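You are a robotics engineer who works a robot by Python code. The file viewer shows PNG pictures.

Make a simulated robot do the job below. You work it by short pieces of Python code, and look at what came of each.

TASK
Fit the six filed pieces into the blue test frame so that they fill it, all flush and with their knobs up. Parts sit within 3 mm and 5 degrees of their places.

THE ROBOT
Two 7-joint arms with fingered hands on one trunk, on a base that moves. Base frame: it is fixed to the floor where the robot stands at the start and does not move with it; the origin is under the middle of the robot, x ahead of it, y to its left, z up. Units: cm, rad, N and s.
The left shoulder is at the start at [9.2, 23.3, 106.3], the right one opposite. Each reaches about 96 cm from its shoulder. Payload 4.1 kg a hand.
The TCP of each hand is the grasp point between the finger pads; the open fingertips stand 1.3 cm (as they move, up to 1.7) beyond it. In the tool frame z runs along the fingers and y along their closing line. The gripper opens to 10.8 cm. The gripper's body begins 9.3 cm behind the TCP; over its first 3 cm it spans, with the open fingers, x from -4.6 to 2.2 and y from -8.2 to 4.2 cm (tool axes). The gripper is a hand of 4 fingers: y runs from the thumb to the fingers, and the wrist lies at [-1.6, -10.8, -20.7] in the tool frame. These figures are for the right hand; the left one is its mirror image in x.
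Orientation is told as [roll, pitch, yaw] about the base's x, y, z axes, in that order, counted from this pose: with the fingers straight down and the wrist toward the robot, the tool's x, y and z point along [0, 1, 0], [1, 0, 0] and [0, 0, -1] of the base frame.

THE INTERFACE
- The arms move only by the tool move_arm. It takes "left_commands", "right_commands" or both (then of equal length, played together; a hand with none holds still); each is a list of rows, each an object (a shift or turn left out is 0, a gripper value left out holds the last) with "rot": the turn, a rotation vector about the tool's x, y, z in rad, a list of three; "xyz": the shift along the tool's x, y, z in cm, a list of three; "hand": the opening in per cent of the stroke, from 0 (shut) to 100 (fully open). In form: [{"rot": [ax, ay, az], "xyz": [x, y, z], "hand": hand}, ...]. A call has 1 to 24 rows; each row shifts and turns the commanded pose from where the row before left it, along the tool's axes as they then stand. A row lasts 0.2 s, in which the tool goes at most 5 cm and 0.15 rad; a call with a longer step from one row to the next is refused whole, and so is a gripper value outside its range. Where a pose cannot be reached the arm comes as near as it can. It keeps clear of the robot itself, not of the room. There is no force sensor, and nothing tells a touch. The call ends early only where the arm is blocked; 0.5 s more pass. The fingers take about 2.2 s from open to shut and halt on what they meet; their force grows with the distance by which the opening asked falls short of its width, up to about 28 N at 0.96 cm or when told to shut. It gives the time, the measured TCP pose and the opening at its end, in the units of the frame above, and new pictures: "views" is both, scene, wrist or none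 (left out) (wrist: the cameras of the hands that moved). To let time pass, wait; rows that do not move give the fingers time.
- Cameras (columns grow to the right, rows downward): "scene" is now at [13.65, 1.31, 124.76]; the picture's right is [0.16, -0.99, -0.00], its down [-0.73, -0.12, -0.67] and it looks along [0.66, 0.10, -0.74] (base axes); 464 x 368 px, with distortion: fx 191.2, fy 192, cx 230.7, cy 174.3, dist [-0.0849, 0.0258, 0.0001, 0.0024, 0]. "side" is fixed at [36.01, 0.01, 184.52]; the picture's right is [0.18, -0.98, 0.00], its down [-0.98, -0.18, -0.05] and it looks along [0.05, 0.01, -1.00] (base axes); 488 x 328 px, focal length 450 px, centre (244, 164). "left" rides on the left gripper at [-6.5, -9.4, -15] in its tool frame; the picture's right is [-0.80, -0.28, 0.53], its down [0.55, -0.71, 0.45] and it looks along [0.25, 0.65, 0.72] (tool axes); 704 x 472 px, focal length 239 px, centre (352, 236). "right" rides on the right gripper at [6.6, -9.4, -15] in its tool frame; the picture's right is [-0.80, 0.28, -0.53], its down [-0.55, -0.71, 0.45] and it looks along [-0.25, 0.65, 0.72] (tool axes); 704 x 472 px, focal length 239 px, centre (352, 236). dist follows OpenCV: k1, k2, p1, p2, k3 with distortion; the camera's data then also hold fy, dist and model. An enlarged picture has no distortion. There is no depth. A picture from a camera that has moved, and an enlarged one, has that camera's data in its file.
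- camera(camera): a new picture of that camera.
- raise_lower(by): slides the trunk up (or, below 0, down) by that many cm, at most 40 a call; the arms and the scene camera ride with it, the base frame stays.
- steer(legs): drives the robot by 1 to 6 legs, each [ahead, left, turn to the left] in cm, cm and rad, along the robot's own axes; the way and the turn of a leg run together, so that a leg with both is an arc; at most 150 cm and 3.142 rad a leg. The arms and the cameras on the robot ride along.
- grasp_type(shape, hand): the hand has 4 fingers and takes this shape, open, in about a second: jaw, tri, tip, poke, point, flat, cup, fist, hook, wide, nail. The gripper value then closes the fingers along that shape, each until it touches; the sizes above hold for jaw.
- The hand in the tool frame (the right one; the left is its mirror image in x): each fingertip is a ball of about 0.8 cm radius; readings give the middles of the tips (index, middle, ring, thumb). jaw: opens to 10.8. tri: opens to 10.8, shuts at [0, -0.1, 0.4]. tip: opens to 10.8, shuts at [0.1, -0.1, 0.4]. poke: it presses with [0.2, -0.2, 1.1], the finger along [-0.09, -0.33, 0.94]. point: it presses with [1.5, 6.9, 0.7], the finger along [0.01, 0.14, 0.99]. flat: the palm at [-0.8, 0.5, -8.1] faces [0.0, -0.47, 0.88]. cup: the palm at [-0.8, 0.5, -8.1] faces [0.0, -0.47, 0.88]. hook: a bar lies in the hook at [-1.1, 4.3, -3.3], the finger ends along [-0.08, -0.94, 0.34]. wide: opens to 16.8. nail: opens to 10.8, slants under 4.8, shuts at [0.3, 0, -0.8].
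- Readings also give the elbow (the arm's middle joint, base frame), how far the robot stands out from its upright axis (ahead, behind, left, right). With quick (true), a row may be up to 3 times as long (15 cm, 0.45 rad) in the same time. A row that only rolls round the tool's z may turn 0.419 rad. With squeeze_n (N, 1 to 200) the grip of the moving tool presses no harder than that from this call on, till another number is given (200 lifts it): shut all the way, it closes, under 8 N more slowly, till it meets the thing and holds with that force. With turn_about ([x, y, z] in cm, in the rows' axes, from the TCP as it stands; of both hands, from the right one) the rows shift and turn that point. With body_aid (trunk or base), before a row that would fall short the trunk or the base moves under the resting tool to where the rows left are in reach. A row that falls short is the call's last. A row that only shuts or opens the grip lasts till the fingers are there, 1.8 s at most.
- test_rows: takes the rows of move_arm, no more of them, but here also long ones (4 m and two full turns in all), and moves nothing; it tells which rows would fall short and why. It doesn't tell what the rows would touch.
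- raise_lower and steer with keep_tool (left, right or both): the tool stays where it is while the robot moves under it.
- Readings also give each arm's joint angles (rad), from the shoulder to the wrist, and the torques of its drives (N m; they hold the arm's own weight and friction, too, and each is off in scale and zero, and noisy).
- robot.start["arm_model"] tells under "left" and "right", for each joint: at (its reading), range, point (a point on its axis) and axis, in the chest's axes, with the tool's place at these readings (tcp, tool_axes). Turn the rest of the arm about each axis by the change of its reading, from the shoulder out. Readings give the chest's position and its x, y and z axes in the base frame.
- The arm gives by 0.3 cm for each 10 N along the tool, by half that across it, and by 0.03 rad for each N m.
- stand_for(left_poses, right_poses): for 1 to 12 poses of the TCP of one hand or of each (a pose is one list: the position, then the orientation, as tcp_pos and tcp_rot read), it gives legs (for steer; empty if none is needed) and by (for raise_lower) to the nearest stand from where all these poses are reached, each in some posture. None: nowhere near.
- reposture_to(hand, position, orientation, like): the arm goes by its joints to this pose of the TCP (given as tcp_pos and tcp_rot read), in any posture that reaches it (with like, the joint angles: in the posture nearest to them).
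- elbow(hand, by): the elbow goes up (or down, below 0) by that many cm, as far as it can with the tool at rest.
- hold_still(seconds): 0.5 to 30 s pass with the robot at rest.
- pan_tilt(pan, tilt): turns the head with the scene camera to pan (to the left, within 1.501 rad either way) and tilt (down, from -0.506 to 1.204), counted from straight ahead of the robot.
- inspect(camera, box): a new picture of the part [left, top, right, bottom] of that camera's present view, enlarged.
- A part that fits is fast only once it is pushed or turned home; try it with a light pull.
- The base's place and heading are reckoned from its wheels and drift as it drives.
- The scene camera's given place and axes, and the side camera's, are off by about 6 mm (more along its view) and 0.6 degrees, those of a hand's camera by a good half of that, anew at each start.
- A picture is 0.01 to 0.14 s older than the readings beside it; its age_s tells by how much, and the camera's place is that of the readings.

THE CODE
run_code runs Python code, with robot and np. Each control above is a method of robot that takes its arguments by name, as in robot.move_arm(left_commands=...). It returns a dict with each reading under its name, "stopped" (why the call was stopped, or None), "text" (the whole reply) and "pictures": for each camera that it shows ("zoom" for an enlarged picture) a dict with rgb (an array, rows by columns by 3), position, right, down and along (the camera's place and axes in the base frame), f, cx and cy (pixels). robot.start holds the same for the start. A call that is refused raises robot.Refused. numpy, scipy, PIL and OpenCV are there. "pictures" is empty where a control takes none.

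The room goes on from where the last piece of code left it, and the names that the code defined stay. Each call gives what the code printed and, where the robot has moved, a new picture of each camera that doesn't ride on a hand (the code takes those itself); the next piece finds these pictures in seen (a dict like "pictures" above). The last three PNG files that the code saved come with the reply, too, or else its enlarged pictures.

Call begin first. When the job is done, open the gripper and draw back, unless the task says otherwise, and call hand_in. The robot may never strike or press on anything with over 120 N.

Request:
begin()

```text
The code runs in /workdir/runs/start0.
t: 0.0
left_tcp_pos: [46.38, 24.74, 115.01]
left_tcp_rot: [0.0, 0.003, 0.0]
left_opening: 10.77
left_shape: jaw
left_fingertips: [[-0.93, 6.14, 0.43], [1.01, 6.02, 0.4], [2.78, 6.25, -0.02], [0.63, -6.11, 0.23]]
left_joint angles: [1.524, 1.34, -0.499, 1.963, -1.557, 1.922, -2.189]
left_joint torques: [15.22, 7.16, 6.02, -3.76, 0.12, -0.66, 0.07]
left_elbow: [30.05, 53.82, 117.71]
right_tcp_pos: [55.58, -21.11, 110.21]
right_tcp_rot: [-0.002, 0.003, -0.001]
right_opening: 10.79
right_shape: jaw
right_fingertips: [[0.95, 6.12, 0.42], [-0.99, 6.13, 0.4], [-2.85, 6.22, -0.07], [-0.66, -6.08, 0.23]]
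right_joint angles: [1.478, 1.175, -0.618, 1.841, -1.77, 1.819, -2.236]
right_joint torques: [18.31, 6.24, 6.92, -2.3, 0.01, -0.46, 0.09]
right_elbow: [35.4, -50.47, 114.76]
trunk travel left (down, up): [-55.0, 39.0]
robot x, y, heading: [-0.18, 0.15, 0.001]
stands out: [63.8, 28.9, 61.7, 58.4]
chest position: [0.41, 0.08, 104.24]
chest axes: [[1.0, 0.0, -0.0037], [0.0, 1.0, -0.0002], [0.0037, 0.0002, 1.0]]
head pan, tilt: [0.155, 0.834]
at 0 s; pictures: scene, side
```

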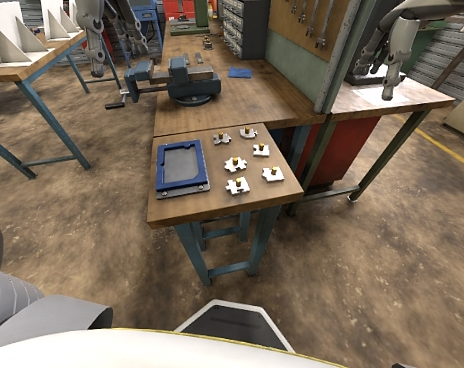

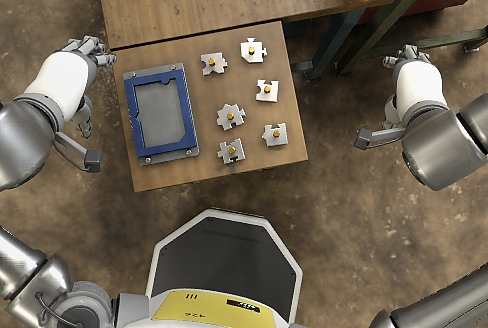

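```python
import json
print(robot.start.keys())
print(robot.start['arm_model'])
for k,v in robot.start['pictures'].items():
    print(k, {a:(b if a!='rgb' else b.shape) for a,b in v.items()})
r=robot.inspect(camera='side',box=[110,25,320,195])
print(r['text'])
z=r['pictures']['zoom']; print({a:(b if a!='rgb' else b.shape) for a,b in z.items()})
r=robot.inspect(camera='scene',box=[140,110,310,230])
z=r['pictures']['zoom']; print({a:(b if a!='rgb' else b.shape) for a,b in z.items()})
```

```text
dict_keys(['stopped', 'text', 't', 'left_tcp_pos', 'left_tcp_rot', 'left_opening', 'left_shape', 'left_fingertips', 'left_joint angles', 'left_joint torques', 'left_elbow', 'right_tcp_pos', 'right_tcp_rot', 'right_opening', 'right_shape', 'right_fingertips', 'right_joint angles', 'right_joint torques', 'right_elbow', 'trunk travel left (down, up)', 'robot x, y, heading', 'stands out', 'chest position', 'chest axes', 'head pan, tilt', 'pictures', 'arm_model'])
{'left': {'at': [1.52455, 1.34076, -0.49969, 1.96297, -1.55736, 1.92126, -2.18794], 'range': [[-1.15192, 2.96706], [-0.40143, 2.56563], [-2.56563, 2.56563], [0.03491, 2.51327], [-2.86234, 2.86234], [-2.00713, 2.00713], [-3.00197, 3.00197]], 'point': [[6.61, 16.55, 0.06], [8.78, 23.29, 2.05], [14.57, 32.84, 4.74], [29.5, 53.59, 13.4], [33.88, 47.34, 21.35], [34.68, 26.37, 31.66], [38.02, 26.37, 27.29]], 'axis': [[0.0011, -0.9553, -0.2957], [0.0428, -0.2954, 0.9544], [-0.5041, -0.8312, -0.2346], [0.7367, -0.272, -0.6192], [-0.2239, 0.7658, -0.6028], [0.648, 0.579, 0.4949], [-0.6069, -0.0001, 0.7948]], 'slides': [False, False, False, False, False, False, False], 'tcp': [45.64, 24.75, 11.03], 'tool_axes': [[-0.0003, 1.0, -0.0001], [1.0, 0.0003, 0.0063], [0.0063, -0.0001, -1.0]]}, 'right': {'at': [1.47847, 1.17391, -0.61854, 1.8422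, -1.76907, 1.81951, -2.23559], 'range': [[-1.15192, 2.96706], [-0.40143, 2.56563], [-2.56563, 2.56563], [0.03491, 2.51327], [-2.86234, 2.86234], [-2.00713, 2.00713], [-3.00197, 3.00197]], 'point': [[6.61, -16.58, 0.05], [8.77, -23.36, 1.94], [16.11, -31.98, 3.92], [34.85, -50.24, 10.52], [40.66, -43.97, 17.48], [43.89, -22.82, 26.91], [47.23, -22.82, 22.54]], 'axis': [[-0.0011, -0.9554, 0.2954], [-0.0887, -0.2941, -0.9517], [0.6385, -0.7501, 0.1723], [-0.5714, -0.312, 0.7591], [0.3256, 0.7628, 0.5587], [-0.626, 0.6167, -0.4773], [0.6067, 0.0006, -0.7949]], 'slides': [False, False, False, False, False, False, False], 'tcp': [54.84, -21.19, 6.28], 'tool_axes': [[-0.0005, 1.0, 0.0003], [1.0, 0.0005, 0.0061], [0.0061, 0.0003, -1.0]]}}
scene {'position': array([ 13.65,   1.31, 124.76]), 'right': array([ 1.553e-01, -9.879e-01, -4.000e-04]), 'down': array([-0.7346, -0.1152, -0.6687]), 'along': array([ 0.6606,  0.1041, -0.7435]), 'f': 191.2, 'cx': 230.7, 'cy': 174.3, 'fy': 192.0, 'dist': array([-0.0849,  0.0258,  0.0001,  0.0024,  0.    ]), 'model': 'radial', 'age_s': 0.072, 'rgb': (368, 464, 3)}
right {'position': array([ 46.12, -14.55, 125.  ]), 'right': array([ 0.2832, -0.7976,  0.5325]), 'down': array([-0.7067, -0.5489, -0.4464]), 'along': array([ 0.6483, -0.25  , -0.7192]), 'f': 239.1, 'cx': 352.0, 'cy': 236.0, 'age_s': 0.062, 'rgb': (472, 704, 3)}
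left {'position': array([ 37.1 ,  18.32, 130.01]), 'right': array([-0.283 , -0.7975, -0.5328]), 'down': array([-0.7051,  0.5496, -0.448 ]), 'along': array([ 0.6501,  0.2488, -0.7179]), 'f': 239.1, 'cx': 352.0, 'cy': 236.0, 'age_s': 0.078, 'rgb': (472, 704, 3)}
side {'position': array([3.6010e+01, 1.0000e-02, 1.8452e+02]), 'right': array([ 0.1785, -0.9839,  0.    ]), 'down': array([-0.9828, -0.1783, -0.0487]), 'along': array([ 0.0479,  0.0087, -0.9988]), 'f': 450.1, 'cx': 244.0, 'cy': 164.0, 'age_s': 0.09, 'rgb': (328, 488, 3)}
1.93 times; it has an f, cx and cy of its own
{'position': array([3.6010e+01, 1.0000e-02, 1.8452e+02]), 'right': array([ 0.1785, -0.9839,  0.    ]), 'down': array([-0.9828, -0.1783, -0.0487]), 'along': array([ 0.0479,  0.0087, -0.9988]), 'f': 868.4, 'cx': 300.0, 'cy': 268.2, 'age_s': 0.09, 'rgb': (328, 488, 3)}
{'position': array([ 13.65,   1.31, 124.76]), 'right': array([ 1.553e-01, -9.879e-01, -4.000e-04]), 'down': array([-0.7346, -0.1152, -0.6687]), 'along': array([ 0.6606,  0.1041, -0.7435]), 'f': 508.6, 'cx': 248.9, 'cy': 198.8, 'age_s': 0.072, 'rgb': (374, 464, 3)}
at 0 s; pictures: 002_zoom.png, 003_zoom.png
```

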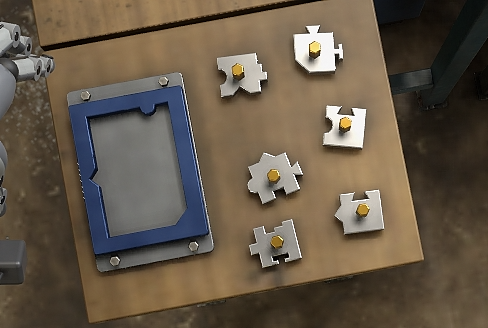

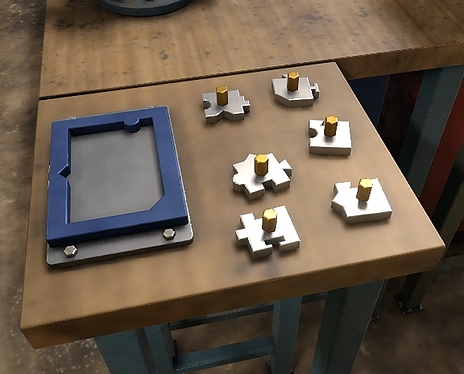

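```python
from PIL import Image
import cv2
def save(img,name,s=1):
    im=Image.fromarray(np.asarray(img).astype(np.uint8))
    if s!=1: im=im.resize((int(im.width*s),int(im.height*s)),Image.BICUBIC)
    im.save(name)
Z={}
boxes={'a':[190,30,290,100],'b':[200,70,300,140],'c':[200,105,300,175],'f1':[110,55,210,125],'f2':[110,105,210,175]}
for k,b in boxes.items():
    r=robot.inspect(camera='side',box=b); Z[k]=r['pictures']['zoom']; print(r['text'],Z[k]['f'],Z[k]['cx'],Z[k]['cy'],Z[k]['rgb'].shape)
save(np.vstack([Z['a']['rgb'],Z['c']['rgb']]),'p1.png',2)
save(np.vstack([Z['f1']['rgb'],Z['f2']['rgb']]),'p2.png',2)
save(Z['b']['rgb'],'p3.png',2)
```

```text
4.69 times; it has an f, cx and cy of its own 2109.0 262.7 627.9 (328, 488, 3)
4.69 times; it has an f, cx and cy of its own 2109.0 215.9 440.5 (328, 488, 3)
4.69 times; it has an f, cx and cy of its own 2109.0 215.9 276.5 (328, 488, 3)
4.69 times; it has an f, cx and cy of its own 2109.0 637.6 510.7 (328, 488, 3)
4.69 times; it has an f, cx and cy of its own 2109.0 637.6 276.5 (328, 488, 3)
at 0 s; pictures: p1.png, p2.png, p3.png
```

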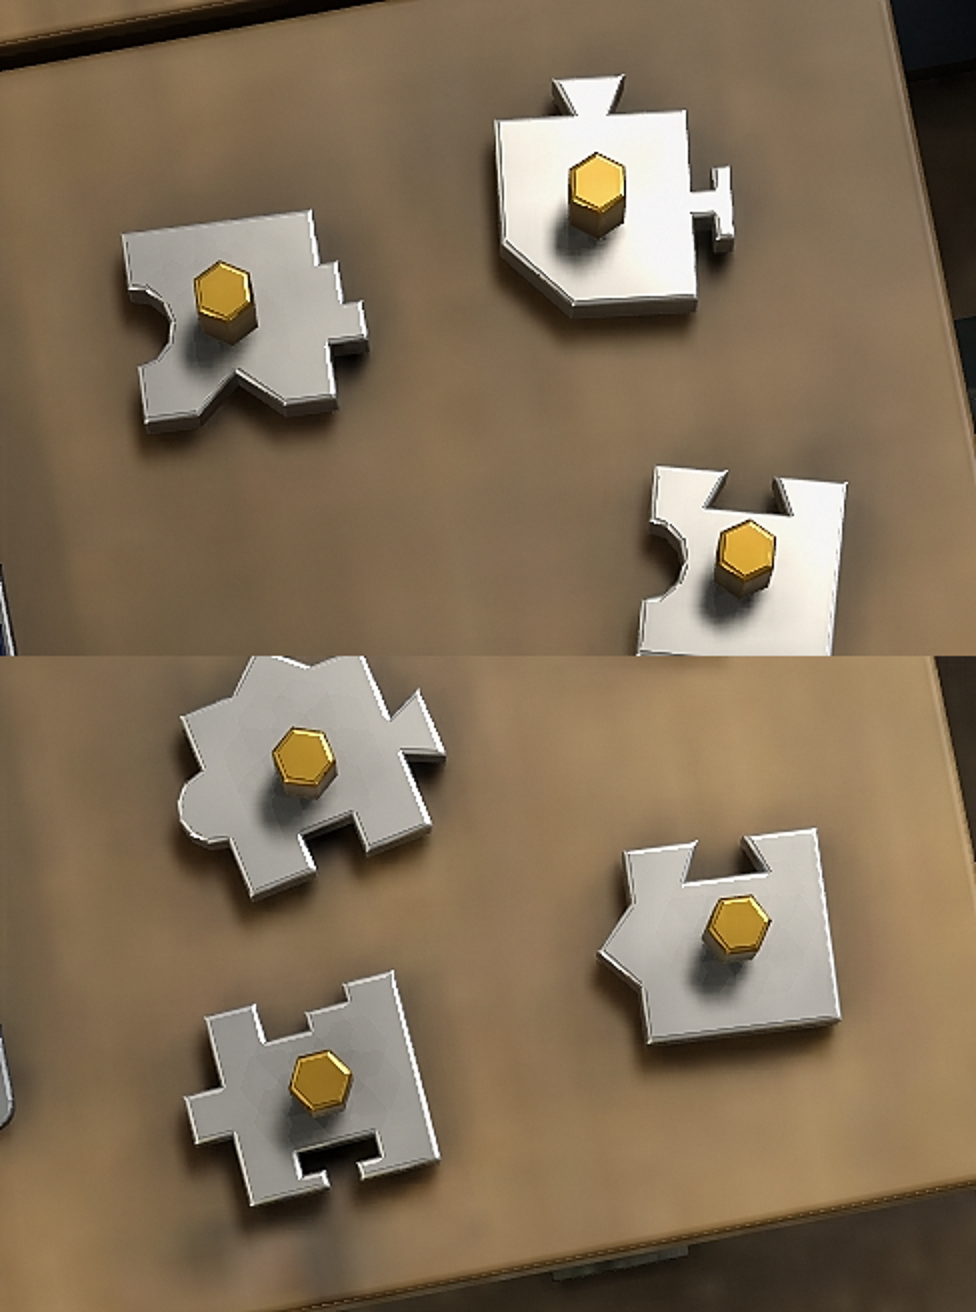

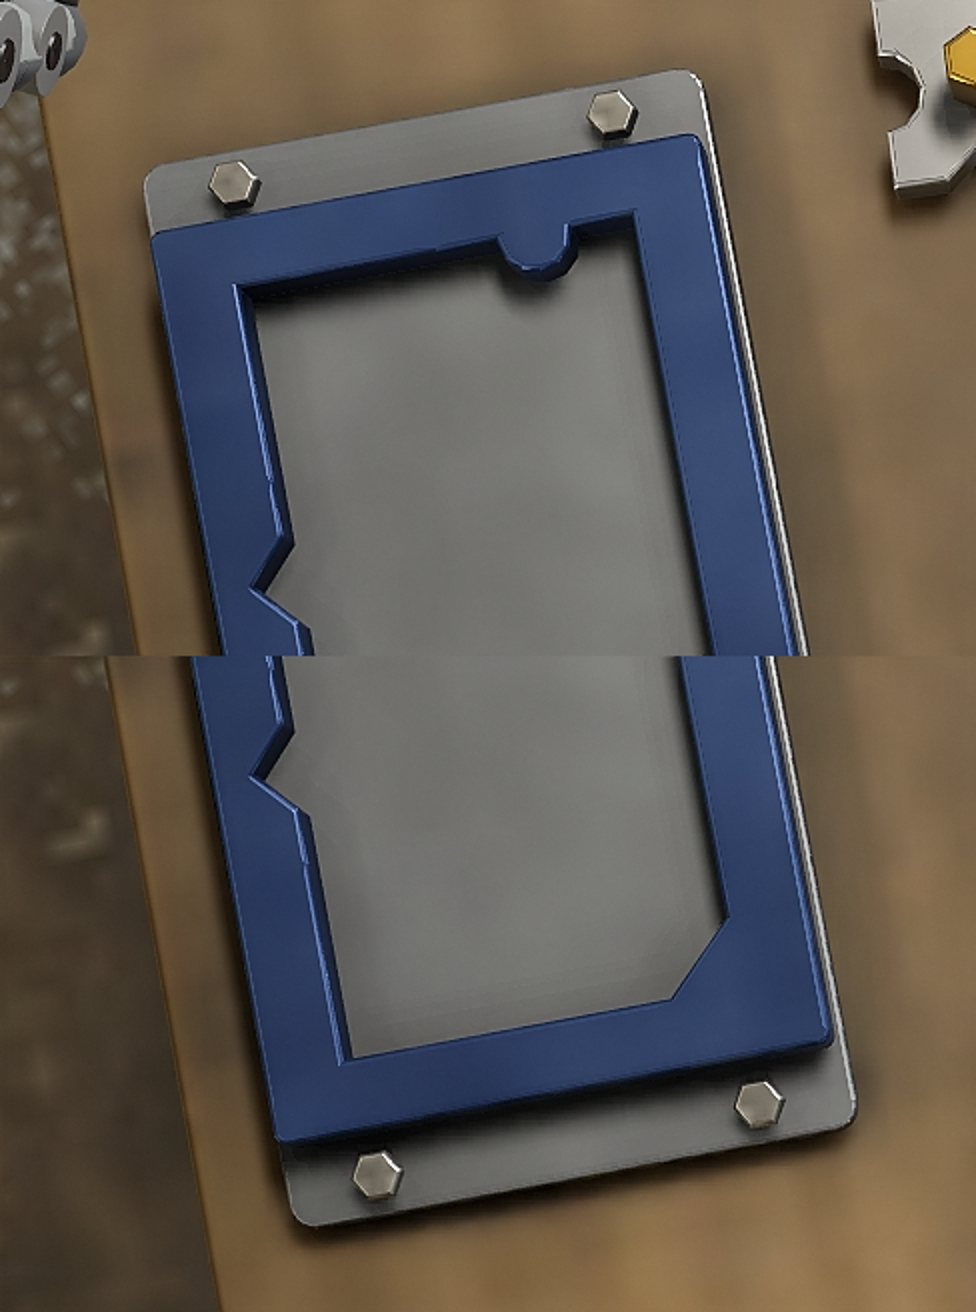

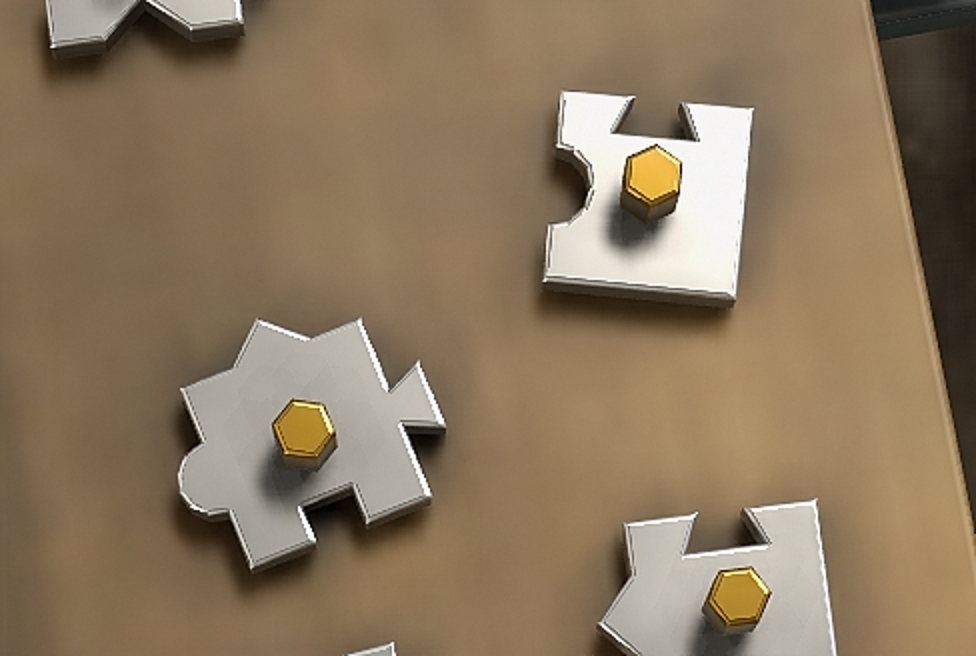

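```python
def ray(c,u,v):
    d=c['along']+c['right']*(u-c['cx'])/c['f']+c['down']*(v-c['cy'])/c.get('fy',c['f'])
    return np.array(c['position'],float),d/np.linalg.norm(d)
def tri(rs):
    A=np.zeros((3,3));b=np.zeros(3)
    for o,d in rs:
        M=np.eye(3)-np.outer(d,d);A+=M;b+=M@o
    p=np.linalg.solve(A,b)
    return p,[np.linalg.norm(np.cross(p-o,d)) for o,d in rs]
def onz(c,u,v,z):
    o,d=ray(c,u,v);return o+d*(z-o[2])/d[2]
def proj(c,P):
    P=np.asarray(P,float)-c['position']
    z=P@c['along']
    return np.stack([c['cx']+c['f']*(P@c['right'])/z,c['cy']+c.get('fy',c['f'])*(P@c['down'])/z],-1)
s1=robot.inspect(camera='side',box=[110,25,320,195])['pictures']['zoom']
s2=robot.inspect(camera='scene',box=[140,110,310,230])['pictures']['zoom']
for n,a,b in [('knobA',(238,70),(222,89)),('knobB',(314,47),(293,75)),('knobF',(277,241),(270,213)),('knobE',(362,210),(365,183)),('tableNR',(423,260),(446,247)),('tableNL',(89,322),(20,329)),('frameBLin',(107,237),(68,223)),('frameTLin',(87,117),(69,128))]:
    print(n,tri([ray(s1,*a),ray(s2,*b)]))
save(robot.camera(camera='left')['pictures']['left']['rgb'],'l.png',1.5)
save(robot.camera(camera='right')['pictures']['right']['rgb'],'r.png',1.5)
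```

```text
knobA (array([60.83716108, 11.65985949, 89.90861543]), [np.float64(0.1907233478273175), np.float64(0.1907233478273205)])
knobB (array([64.9013608 ,  3.89208515, 89.85973663]), [np.float64(0.2109193012085501), np.float64(0.21091930120855018)])
knobF (array([43.00294332,  3.92822516, 90.15846609]), [np.float64(0.1009607435254535), np.float64(0.10096074352545524)])
knobE (array([48.02110068, -4.50862656, 90.18251258]), [np.float64(0.18250139686343125), np.float64(0.18250139686343267)])
tableNR (array([ 44.11959173, -12.42995773,  86.94999728]), [np.float64(0.17178653683589531), np.float64(0.17178653683589237)])
tableNL (array([30.52045055, 23.14922617, 86.38714359]), [np.float64(0.056056064770588894), np.float64(0.0560560647705869)])
frameBLin (array([40.24280443, 22.41220014, 88.57966734]), [np.float64(0.10044659978251416), np.float64(0.10044659978250606)])
frameTLin (array([52.93710301, 27.28024281, 88.68900983]), [np.float64(0.0761511187169869), np.float64(0.07615111871697336)])
at 0 s; pictures: l.png, r.png
```

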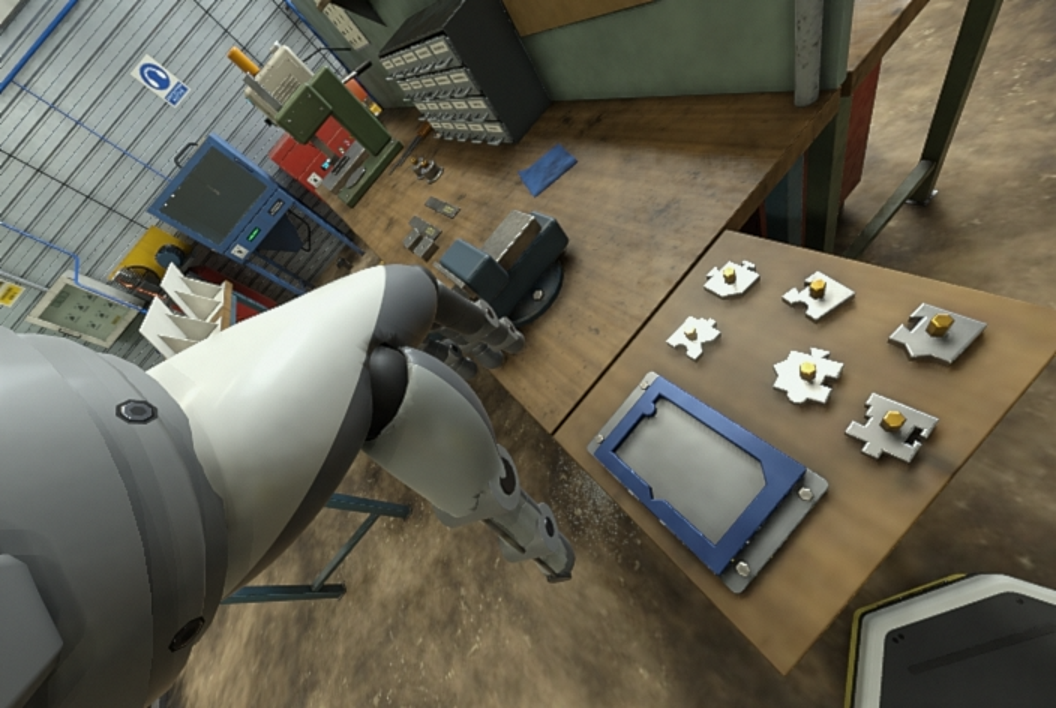

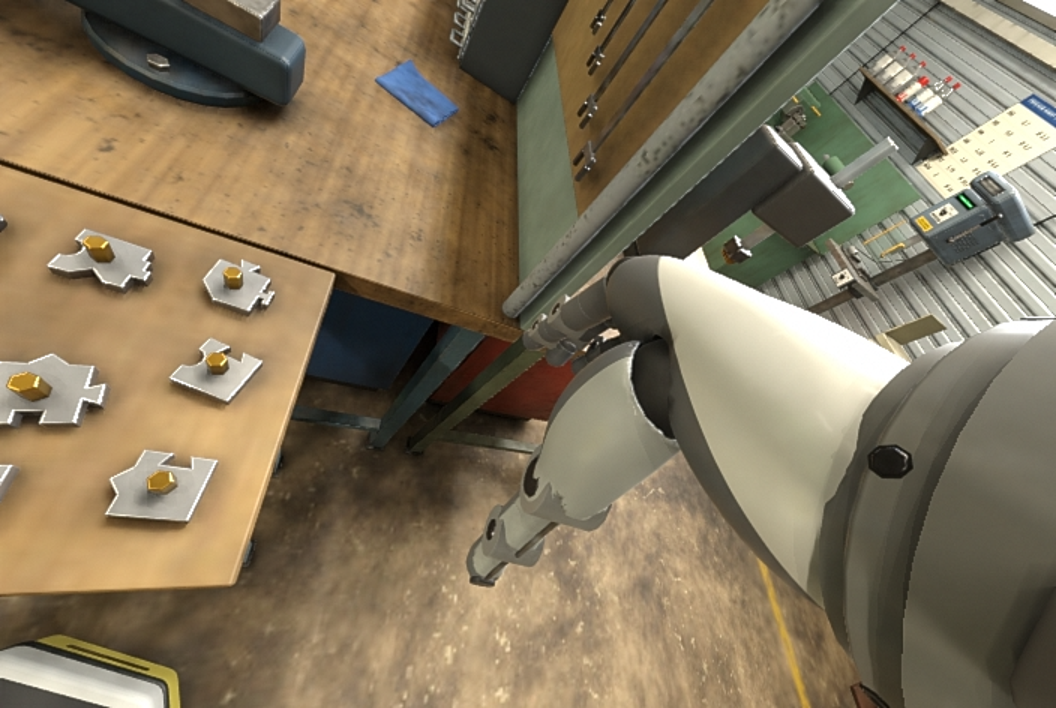

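```python
from scipy.spatial.transform import Rotation as Rot
R0=np.array([[0,1,0],[1,0,0],[0,0,-1.]]).T
def Rof(rpy): return Rot.from_euler('xyz',rpy).as_matrix()@R0
def rpyof(R): return Rot.from_matrix(R@R0.T).as_euler('xyz')
S=dict(robot.start)
def upd(r):
    for k,v in r.items():
        if k not in('pictures','text'): S[k]=v
    if r.get('stopped'): print('STOPPED',r['stopped'])
    return r
def pose(h): return np.array(S[h+'_tcp_pos'],float),Rof(S[h+'_tcp_rot'])
def grip(h,val,n=1,**kw):
    return upd(robot.move_arm(**{h+'_commands':[{'hand':val}]*n},**kw))
print(robot.pan_tilt(pan=0.6,tilt=0.3)['text'])
ims=[]
for sh in ['tip','tri','jaw']:
    r=upd(robot.grasp_type(shape=sh,hand='left'))
    for v in [30,13]:
        r=grip('left',v)
        print(sh,v,r['left_opening'],r['left_fingertips'])
    a=robot.inspect(camera='left',box=[290,200,430,340])['pictures']['zoom']['rgb']
    b=robot.inspect(camera='scene',box=[170,90,300,220])['pictures']['zoom']['rgb']
    ims.append((a,b))
print(r['text'])
def tile(L,h=480):
    return np.hstack([cv2.resize(i,(int(i.shape[1]*h/i.shape[0]),h),interpolation=cv2.INTER_CUBIC) for i in L])
save(tile([i[0] for i in ims]),'a.png');save(tile([i[1] for i in ims]),'b.png')
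```

```text
t: 1.4
left_tcp_pos: [46.4, 24.75, 115.03]
left_tcp_rot: [0.0, 0.003, 0.0]
left_opening: 10.77
left_shape: jaw
left_fingertips: [[-0.93, 6.14, 0.43], [1.01, 6.02, 0.4], [2.78, 6.25, -0.02], [0.63, -6.11, 0.23]]
left_joint angles: [1.525, 1.34, -0.501, 1.962, -1.557, 1.922, -2.189]
left_joint torques: [15.05, 7.22, 6.34, -3.46, 0.08, -0.64, 0.08]
left_elbow: [30.28, 53.59, 117.45]
right_tcp_pos: [55.61, -21.11, 110.22]
right_tcp_rot: [-0.002, 0.003, -0.001]
right_opening: 10.79
right_shape: jaw
right_fingertips: [[0.95, 6.12, 0.42], [-0.99, 6.13, 0.4], [-2.85, 6.22, -0.07], [-0.66, -6.08, 0.23]]
right_joint angles: [1.48, 1.173, -0.62, 1.84, -1.77, 1.82, -2.238]
right_joint torques: [18.19, 6.61, 7.04, -2.25, 0.02, -0.48, 0.1]
right_elbow: [35.4, -50.47, 114.76]
trunk travel left (down, up): [-55.0, 39.0]
robot x, y, heading: [-0.18, 0.15, 0.001]
stands out: [63.9, 28.9, 61.7, 58.4]
chest position: [0.41, 0.08, 104.24]
chest axes: [[1.0, 0.0, -0.0037], [0.0, 1.0, -0.0002], [0.0037, 0.0002, 1.0]]
head pan, tilt: [0.6, 0.302]
tip 30 3.19 [[0.05, 2.42, 0.39], [0.85, -0.45, -5.11], [2.68, -0.82, -6.02], [0.16, -2.45, 0.29]]
tip 13 1.5 [[-0.21, 0.63, 0.25], [0.89, -0.33, -5.33], [2.67, -0.75, -6.19], [-0.12, -0.85, 0.06]]
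tri 30 3.25 [[-0.88, 2.33, 0.43], [1.05, 2.4, 0.38], [2.68, -0.8, -6.0], [0.15, -2.35, 0.25]]
tri 13 1.44 [[-0.88, 1.07, 0.31], [1.03, 0.86, 0.16], [2.69, -0.79, -6.13], [-0.22, -0.57, 0.04]]
jaw 30 3.33 [[-0.77, 2.28, 0.45], [0.94, 2.4, 0.39], [2.87, 2.37, 0.04], [0.14, -2.26, 0.33]]
jaw 13 1.11 [[-0.91, 1.43, 0.54], [1.0, 1.37, 0.38], [2.75, 1.65, 0.01], [-0.09, -1.5, 0.37]]
t: 15.0
left_tcp_pos: [46.35, 24.8, 115.03]
left_tcp_rot: [0.0, 0.003, 0.0]
left_opening: 1.11
left_shape: jaw
left_fingertips: [[-0.91, 1.43, 0.54], [1.0, 1.37, 0.38], [2.75, 1.65, 0.01], [-0.09, -1.5, 0.37]]
left_joint angles: [1.525, 1.342, -0.499, 1.963, -1.555, 1.923, -2.187]
left_joint torques: [15.23, 7.07, 5.86, -3.55, 0.11, -0.65, 0.1]
left_elbow: [29.77, 53.87, 117.48]
right_tcp_pos: [55.6, -21.11, 110.22]
right_tcp_rot: [-0.002, 0.003, -0.001]
right_opening: 10.79
right_shape: jaw
right_fingertips: [[0.95, 6.12, 0.42], [-0.99, 6.13, 0.4], [-2.85, 6.22, -0.07], [-0.66, -6.08, 0.23]]
right_joint angles: [1.48, 1.173, -0.62, 1.84, -1.77, 1.82, -2.236]
right_joint torques: [18.3, 6.22, 6.76, -2.3, 0.02, -0.46, 0.07]
right_elbow: [35.4, -50.47, 114.76]
left joints allow a turn about the tool's z of: [0.873, -2.443]
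trunk travel left (down, up): [-55.0, 39.0]
robot x, y, heading: [-0.18, 0.15, 0.001]
stands out: [63.9, 28.9, 61.7, 58.4]
chest position: [0.4, 0.08, 104.24]
chest axes: [[1.0, 0.0, -0.0037], [0.0, 1.0, -0.0002], [0.0037, 0.0002, 1.0]]
head pan, tilt: [0.6, 0.302]
at 15 s; pictures: scene, side, b.png
```

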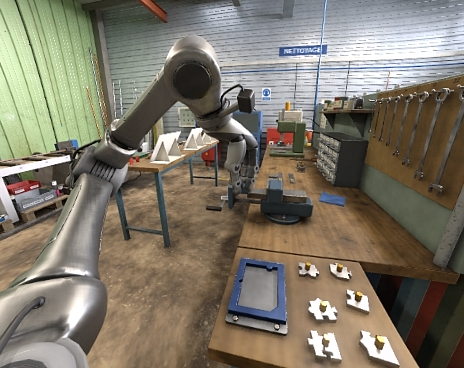

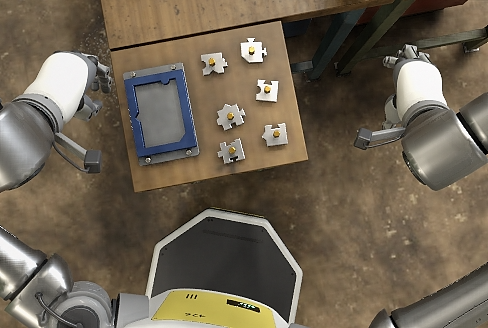

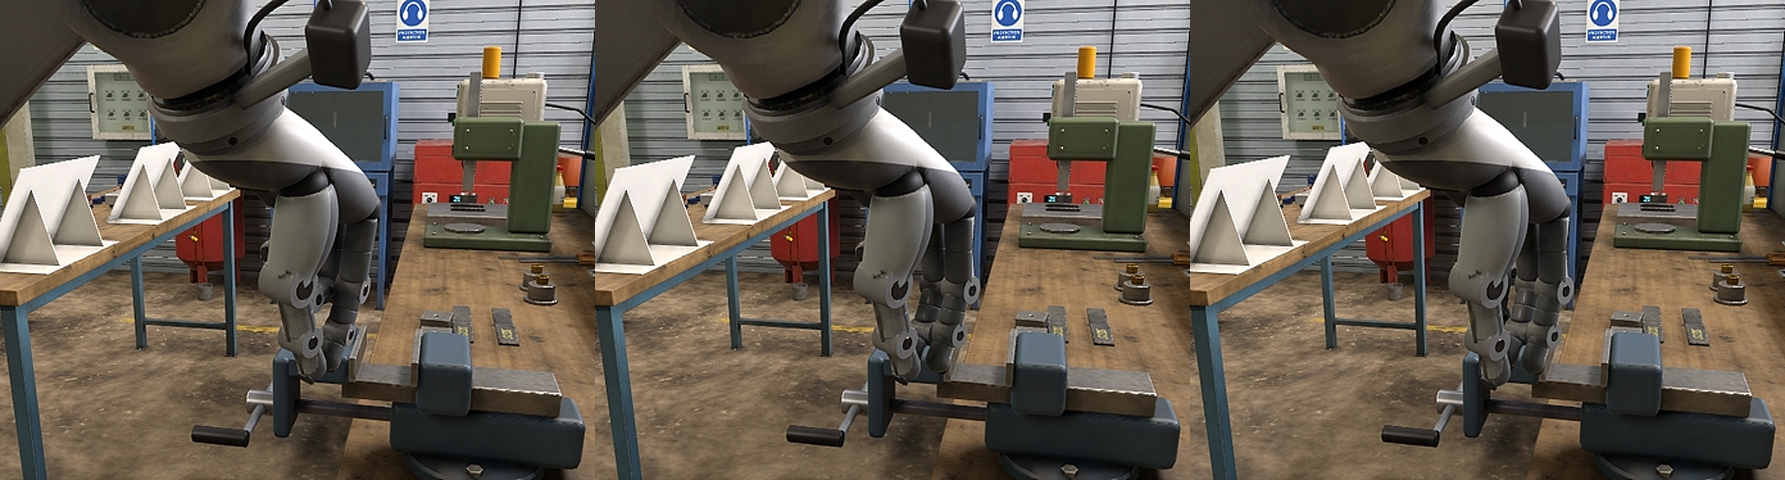

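View /workdir/runs/start0/a.png

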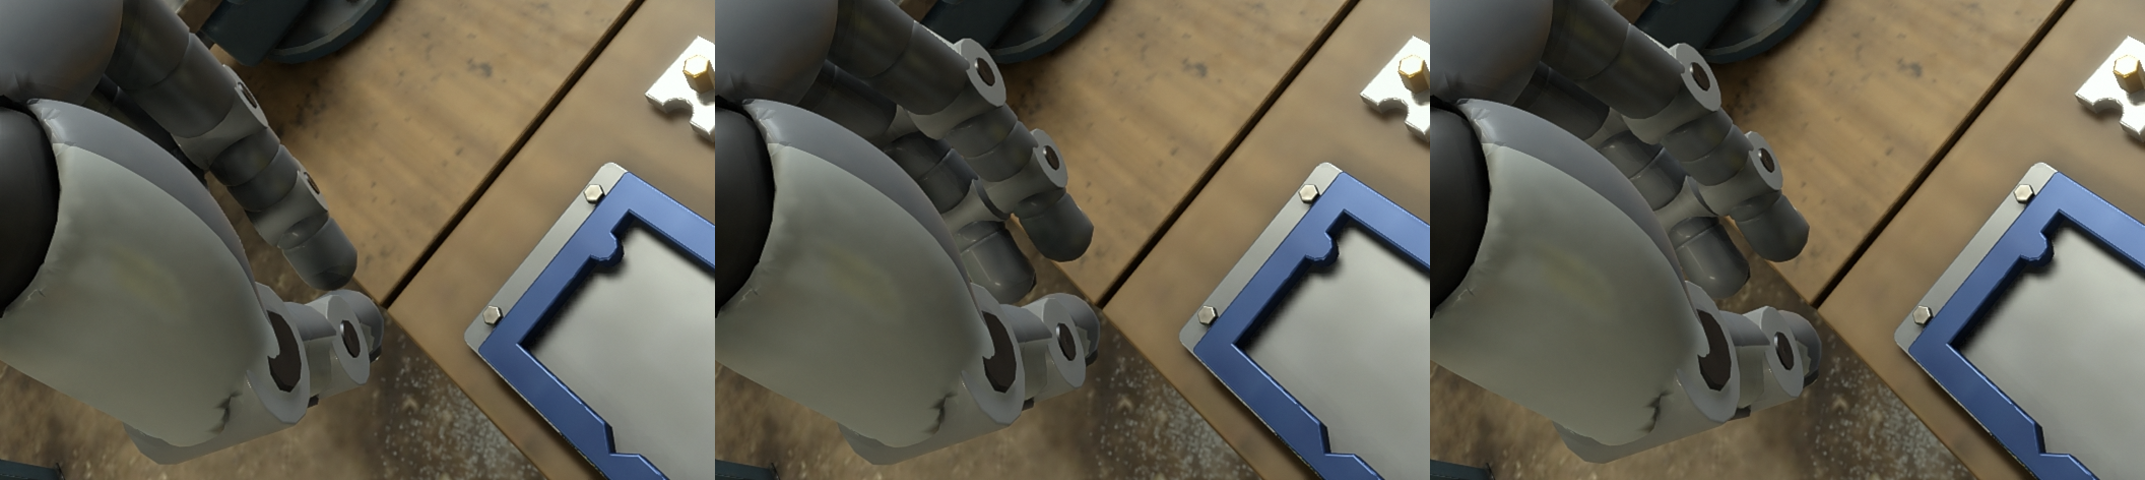

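```python
def campix(c,P):
    P=np.asarray(P,float)-c['position']; z=P@c['along']; x=(P@c['right'])/z; y=(P@c['down'])/z
    if 'dist' in c:
        k1,k2,p1,p2,k3=c['dist']; r2=x*x+y*y; g=1+k1*r2+k2*r2*r2+k3*r2**3
        x,y=x*g+2*p1*x*y+p2*(r2+2*x*x), y*g+p1*(r2+2*y*y)+2*p2*x*y
    return np.stack([c['cx']+c['f']*x,c['cy']+c.get('fy',c['f'])*y],-1)
def zoom_at(cam,P,mag=6,full=None):
    c=full or robot.camera(camera=cam)['pictures'][cam]
    H,W=c['rgb'].shape[:2]
    u,v=campix(c,P); w=W/mag/2; h=H/mag/2
    u=np.clip(u,w,W-w); v=np.clip(v,h,H-h)
    return robot.inspect(camera=cam,box=[int(round(u-w)),int(round(v-h)),int(round(u+w)),int(round(v+h))])['pictures']['zoom']
def rect(c,ctr,yaw,z,half=(4,4),ppc=80):
    # picture up = direction yaw ; picture right = -left
    n0,n1=int(2*half[0]*ppc),int(2*half[1]*ppc)
    a=half[0]-(np.arange(n0)+.5)/ppc; b=half[1]-(np.arange(n1)+.5)/ppc
    A,B=np.meshgrid(a,b,indexing='ij')
    cs,sn=np.cos(yaw),np.sin(yaw)
    P=np.stack([ctr[0]+cs*A-sn*B,ctr[1]+sn*A+cs*B,np.full_like(A,z)],-1)
    uv=campix(c,P)-0.5
    return cv2.remap(c['rgb'],uv[...,0].astype(np.float32),uv[...,1].astype(np.float32),cv2.INTER_CUBIC)
side0=robot.camera(camera='side')['pictures']['side']
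kn={'A':(238,70),'B':(314,47),'C':(345,124),'D':(273,176),'E':(362,210),'F':(277,241)}
K={k:onz(s1,*v,90.0) for k,v in kn.items()}
print(K)
SZ={k:zoom_at('side',[p[0],p[1],88],6,side0) for k,p in K.items()}
yaw0={'A':17.5,'B':13,'C':5.5,'D':32,'E':17.5,'F':24}
ims=[rect(SZ[k],K[k],np.radians(yaw0[k]),87.6) for k in 'ABCDEF']
def grid(im,ppc=80):
    im=im.copy()
    for i in range(0,im.shape[0]+1,ppc):
        for j in range(0,im.shape[1]+1,ppc): cv2.circle(im,(j,i),1,(255,0,0),-1)
    return im
save(np.hstack([grid(i) for i in ims[:2]]),'a.png');save(np.hstack([grid(i) for i in ims[2:4]]),'b.png');save(np.hstack([grid(i) for i in ims[4:]]),'c.png')
FC=np.array([48.4,20.2])
def f2w(a,b,c=FC,y=np.radians(21)): return np.array([c[0]+np.cos(y)*a-np.sin(y)*b,c[1]+np.sin(y)*a+np.cos(y)*b])
SF=[zoom_at('side',[*f2w(a,0),88.6],6,side0) for a in(6,0,-6)]
SFall=zoom_at('side',[*FC,88.6],3,side0)
```

```text
{'A': array([60.84052127, 11.45943496, 90.        ]), 'B': array([64.86421646,  3.67571237, 90.        ]), 'C': array([57.0323501 , -1.19955576, 90.        ]), 'D': array([49.96462838,  5.54838871, 90.        ]), 'E': array([48.02145547, -4.69888748, 90.        ]), 'F': array([43.01938404,  3.83371532, 90.        ])}
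at 15 s; pictures: a.png, b.png, c.png
```

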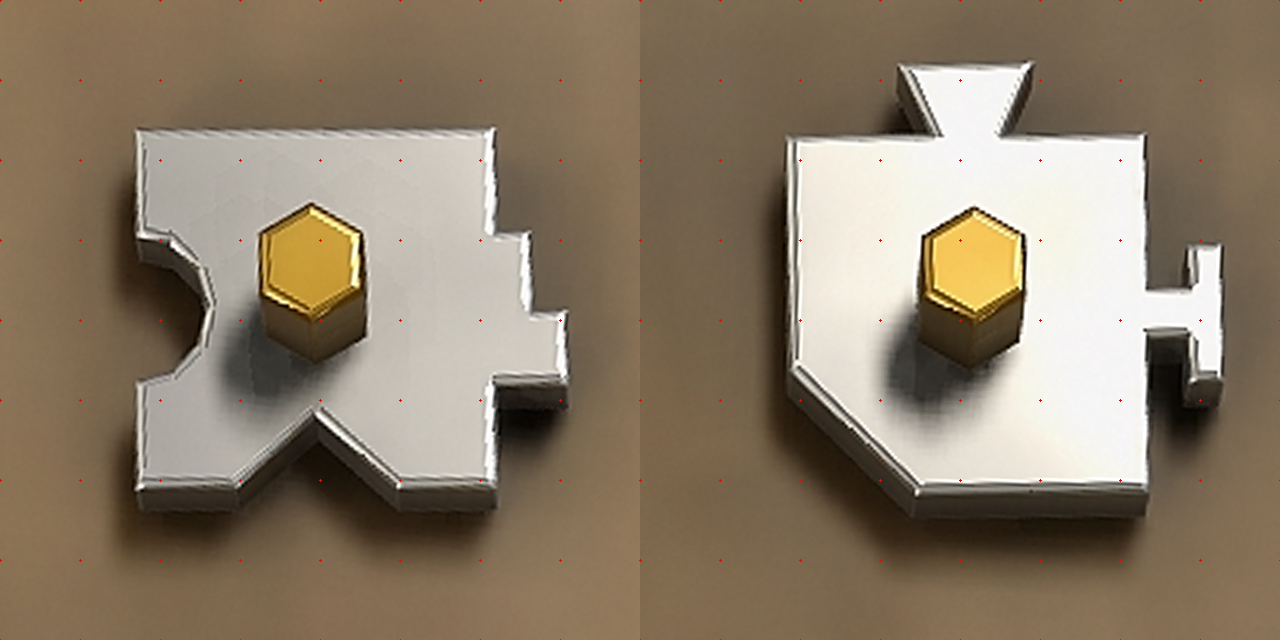

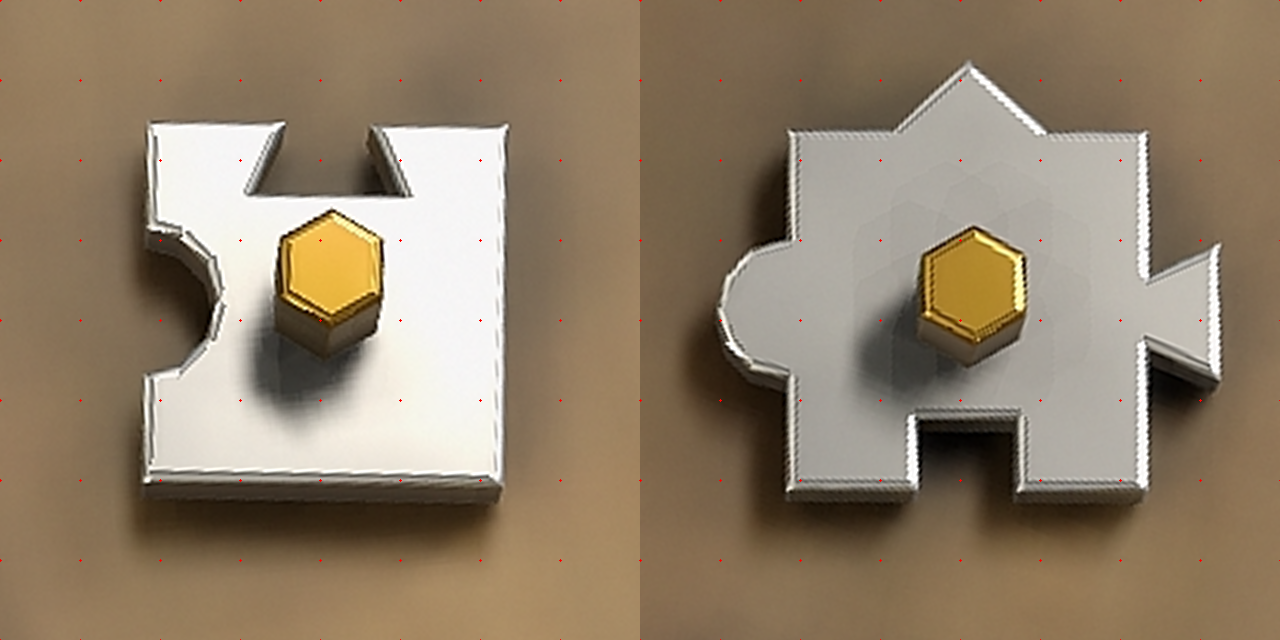

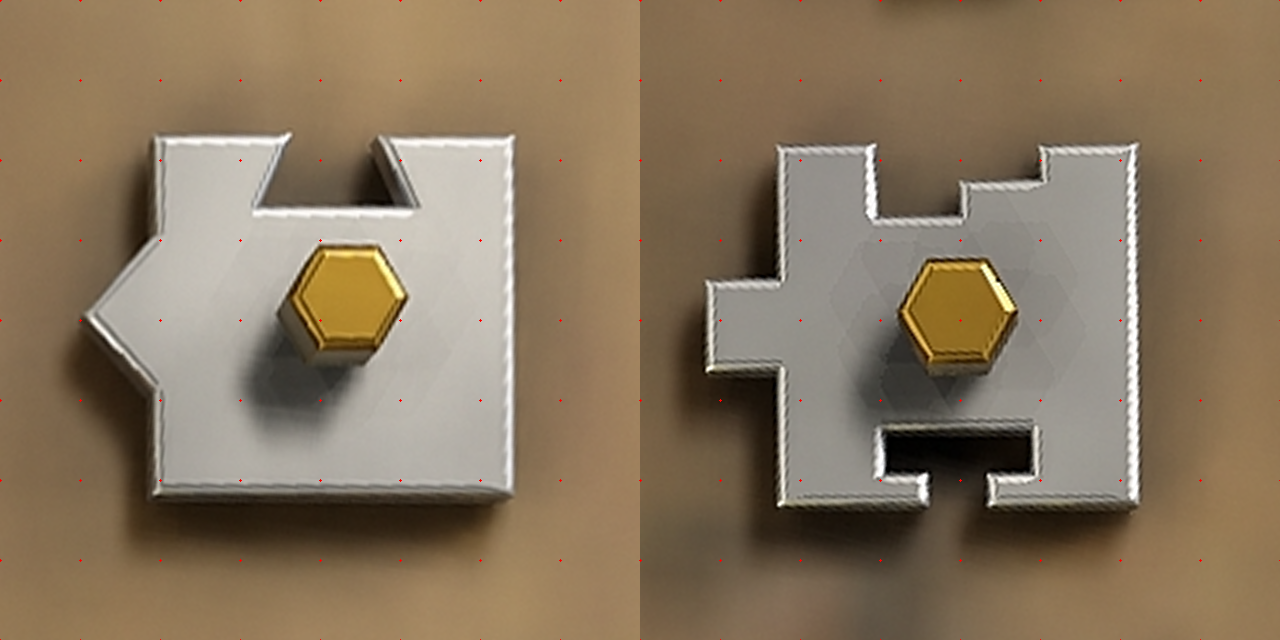

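```python
y=np.radians(21)
save(grid(rect(SF[0],f2w(5,0),y,88.6,(4,7))),'a.png')
save(grid(rect(SF[1],f2w(0,0),y,88.6,(4,7))),'b.png')
save(grid(rect(SF[2],f2w(-5,0),y,88.6,(4,7))),'c.png')
```

```text
at 15 s; pictures: a.png, b.png, c.png
```

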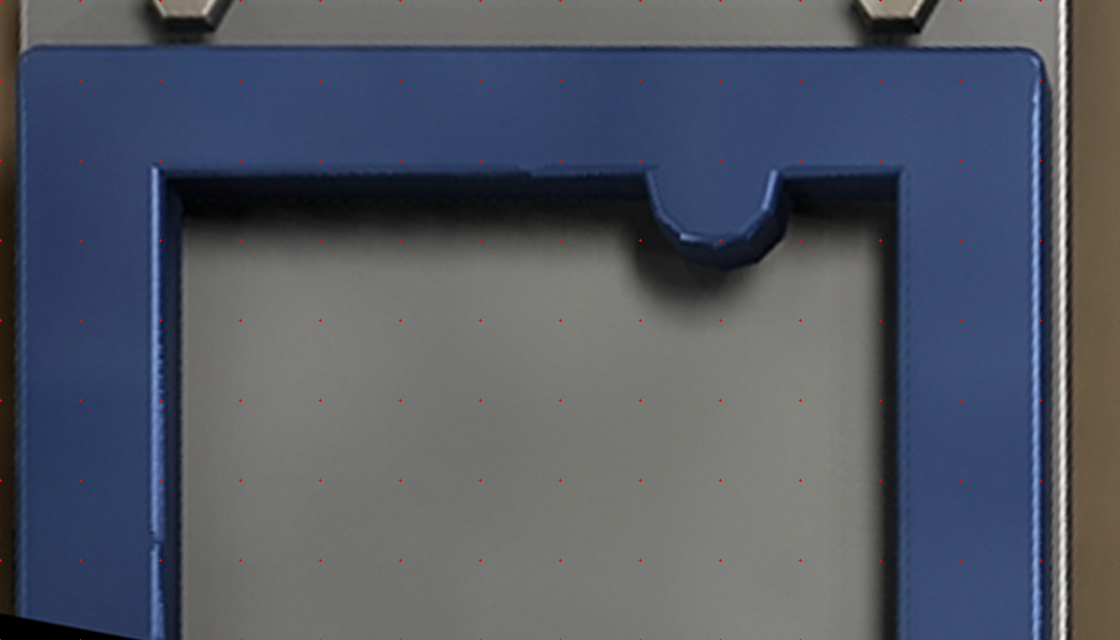

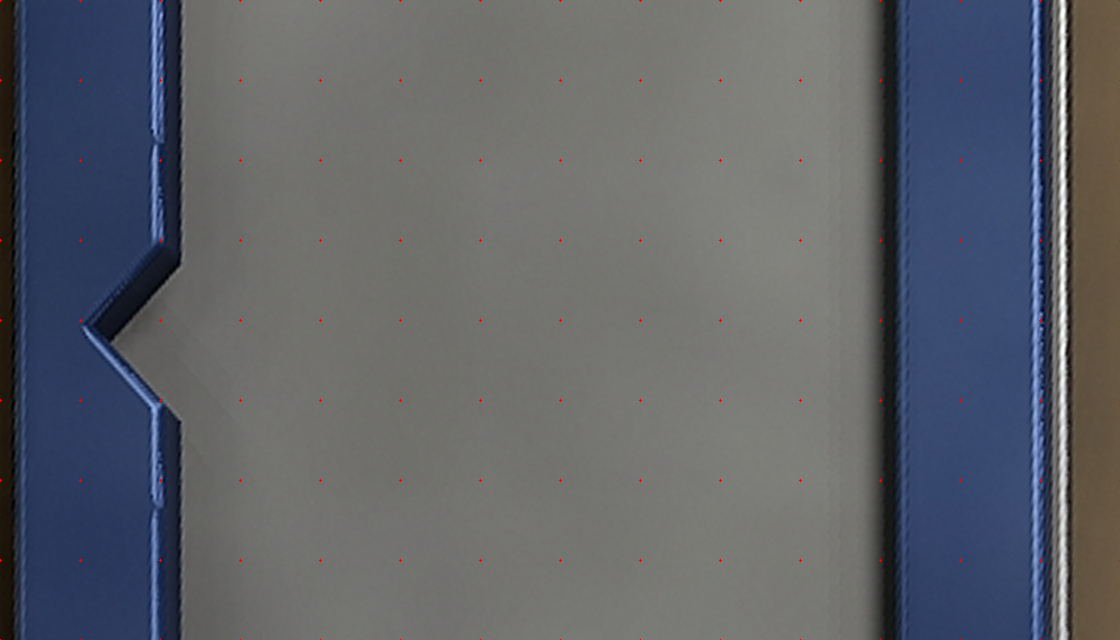

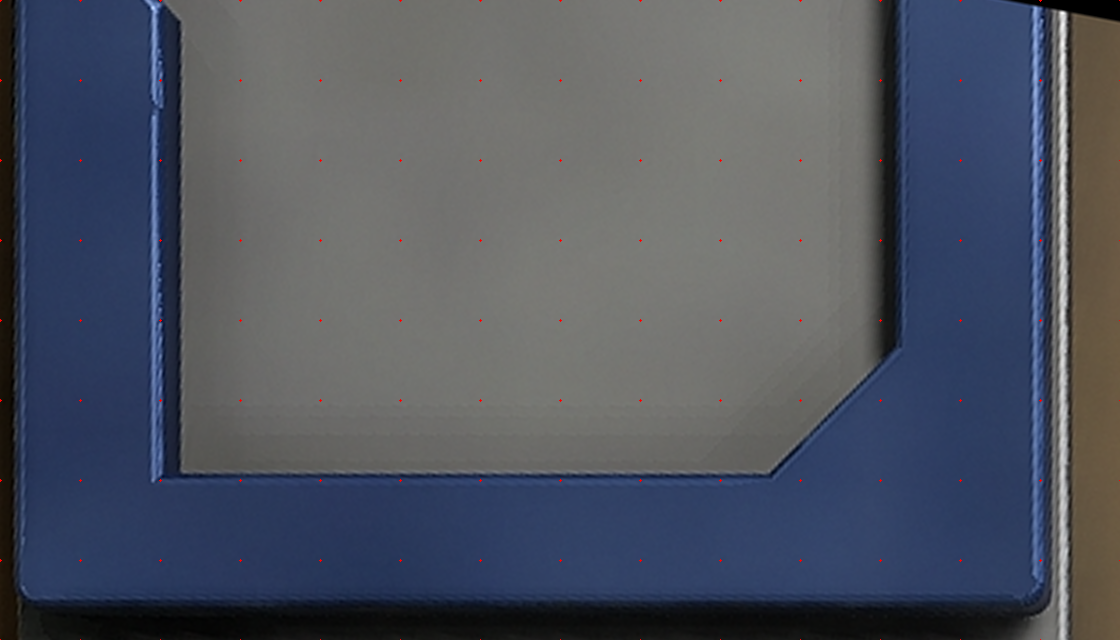

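```python
from scipy.optimize import least_squares
AM=robot.start['arm_model']
def fk(h,q,chest=None):
    m=AM[h];R=np.eye(3);t=np.zeros(3);pts=[]
    for i in range(7):
        a=np.array(m['axis'][i]);a=a/np.linalg.norm(a);p=np.array(m['point'][i])
        pts.append(R@p+t)
        Ri=Rot.from_rotvec(a*(q[i]-m['at'][i])).as_matrix()
        t=R@(p-Ri@p)+t;R=R@Ri
    C=np.array(S['chest axes']).T;c=np.array(S['chest position'] if chest is None else chest)
    return C@(R@np.array(m['tcp'])+t)+c, C@R@np.array(m['tool_axes']).T,[C@p+c for p in pts]
for h in('left','right'): print(fk(h,S[h+'_joint angles'])[0],S[h+'_tcp_pos'])
def rows_to(p0,Ra,p1,Rb,step=3.0,rstep=0.12,nmin=1):
    p1=np.array(p1,float);rv=Rot.from_matrix(Ra.T@Rb).as_rotvec()
    n=int(max(nmin,np.ceil(np.linalg.norm(p1-p0)/step),np.ceil(np.linalg.norm(rv)/rstep)))
    rows=[];R=Ra.copy();dR=Rot.from_rotvec(rv/n).as_matrix()
    for i in range(n):
        rows.append({'xyz':(R.T@(p1-p0)/n).tolist(),'rot':(rv/n).tolist()});R=R@dR
    return rows
def Ryaw(d): return Rof([0,0,np.radians(d)])
def test(h,p,R):
    p0,Ra=pose(h)
    rows=rows_to(p0,Ra,p,R,step=100,rstep=1.0,nmin=6)
    return robot.test_rows(**{h+'_commands':rows})
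for yw in(-70,-39,21,81,110,141):
    r=test('left',[48.4,20.2,91],Ryaw(yw));print('frame',yw,r['text'][:400])
for yw in(-70,-42,-17,47,95,137):
    r=test('left',[55,0,91],Ryaw(yw));print('pieces',yw,r['text'][:400])
```

```text
[ 45.99783133  24.87398293 115.12569749] [46.35, 24.8, 115.03]
[ 55.31985752 -21.10420216 110.34873564] [55.6, -21.11, 110.22]
frame -70 left hand would fall short: row 5, 6 (row 5: joint 7 at its end (1 is at the shoulder); short by 3.6 cm and 0.175 rad; another posture of the arm reaches the last pose; with body_aid the robot looks for a place from which the rows are in reach)
left fingertips at the last pose, as now bent (base frame): [[48.1, 18.5, 90.5], [49.9, 19.2, 90.6], [51.6, 19.6, 91.0], [48.0, 21.6, 90.6]]
frame -39 every row is in reach
left fingertips at the last pose, as now bent (base frame): [[49.0, 18.6, 90.5], [50.2, 20.1, 90.6], [51.4, 21.3, 91.0], [47.3, 21.1, 90.6]]
frame 21 every row is in reach
left fingertips at the last pose, as now bent (base frame): [[50.1, 19.8, 90.5], [49.4, 21.6, 90.6], [49.0, 23.2, 91.0], [47.1, 19.6, 90.6]]
frame 81 every row is in reach
left fingertips at the last pose, as now bent (base frame): [[49.6, 21.4, 90.5], [47.7, 21.7, 90.6], [46.1, 22.1, 91.0], [48.2, 18.7, 90.6]]
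frame 110 every row is in reach
left fingertips at the last pose, as now bent (base frame): [[48.8, 21.8, 90.5], [47.1, 21.1, 90.6], [45.4, 20.7, 91.0], [49.0, 18.8, 90.6]]
frame 141 every row is in reach
left fingertips at the last pose, as now bent (base frame): [[48.0, 21.7, 90.5], [46.8, 20.3, 90.6], [45.5, 19.1, 91.0], [49.7, 19.2, 90.6]]
pieces -70 left hand would fall short: row 6 (row 6: joint 7 at its end (1 is at the shoulder); short by 4.4 cm and 0.157 rad; another posture of the arm reaches the last pose; with body_aid the robot looks for a place from which the rows are in reach)
left fingertips at the last pose, as now bent (base frame): [[54.7, -1.7, 90.5], [56.5, -1.0, 90.6], [58.2, -0.6, 91.0], [54.6, 1.4, 90.6]]
pieces -42 every row is in reach
left fingertips at the last pose, as now bent (base frame): [[55.5, -1.6, 90.6], [56.8, -0.2, 90.7], [58.1, 0.9, 91.1], [54.0, 1.0, 90.6]]
pieces -17 every row is in reach
left fingertips at the last pose, as now bent (base frame): [[56.2, -1.3, 90.6], [56.7, 0.5, 90.7], [57.4, 2.1, 91.1], [53.7, 0.4, 90.7]]
pieces 47 every row is in reach
left fingertips at the last pose, as now bent (base frame): [[56.7, 0.4, 90.6], [55.3, 1.7, 90.6], [54.2, 3.0, 91.0], [54.1, -1.1, 90.6]]
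pieces 95 every row is in reach
left fingertips at the last pose, as now bent (base frame): [[55.9, 1.4, 90.5], [54.0, 1.3, 90.6], [52.3, 1.3, 91.0], [55.2, -1.5, 90.6]]
pieces 137 every row is in reach
left fingertips at the last pose, as now bent (base frame): [[54.7, 1.6, 90.5], [53.4, 0.2, 90.6], [52.1, -0.9, 91.0], [56.2, -1.0, 90.6]]
at 15 s; pictures: scene, side
```

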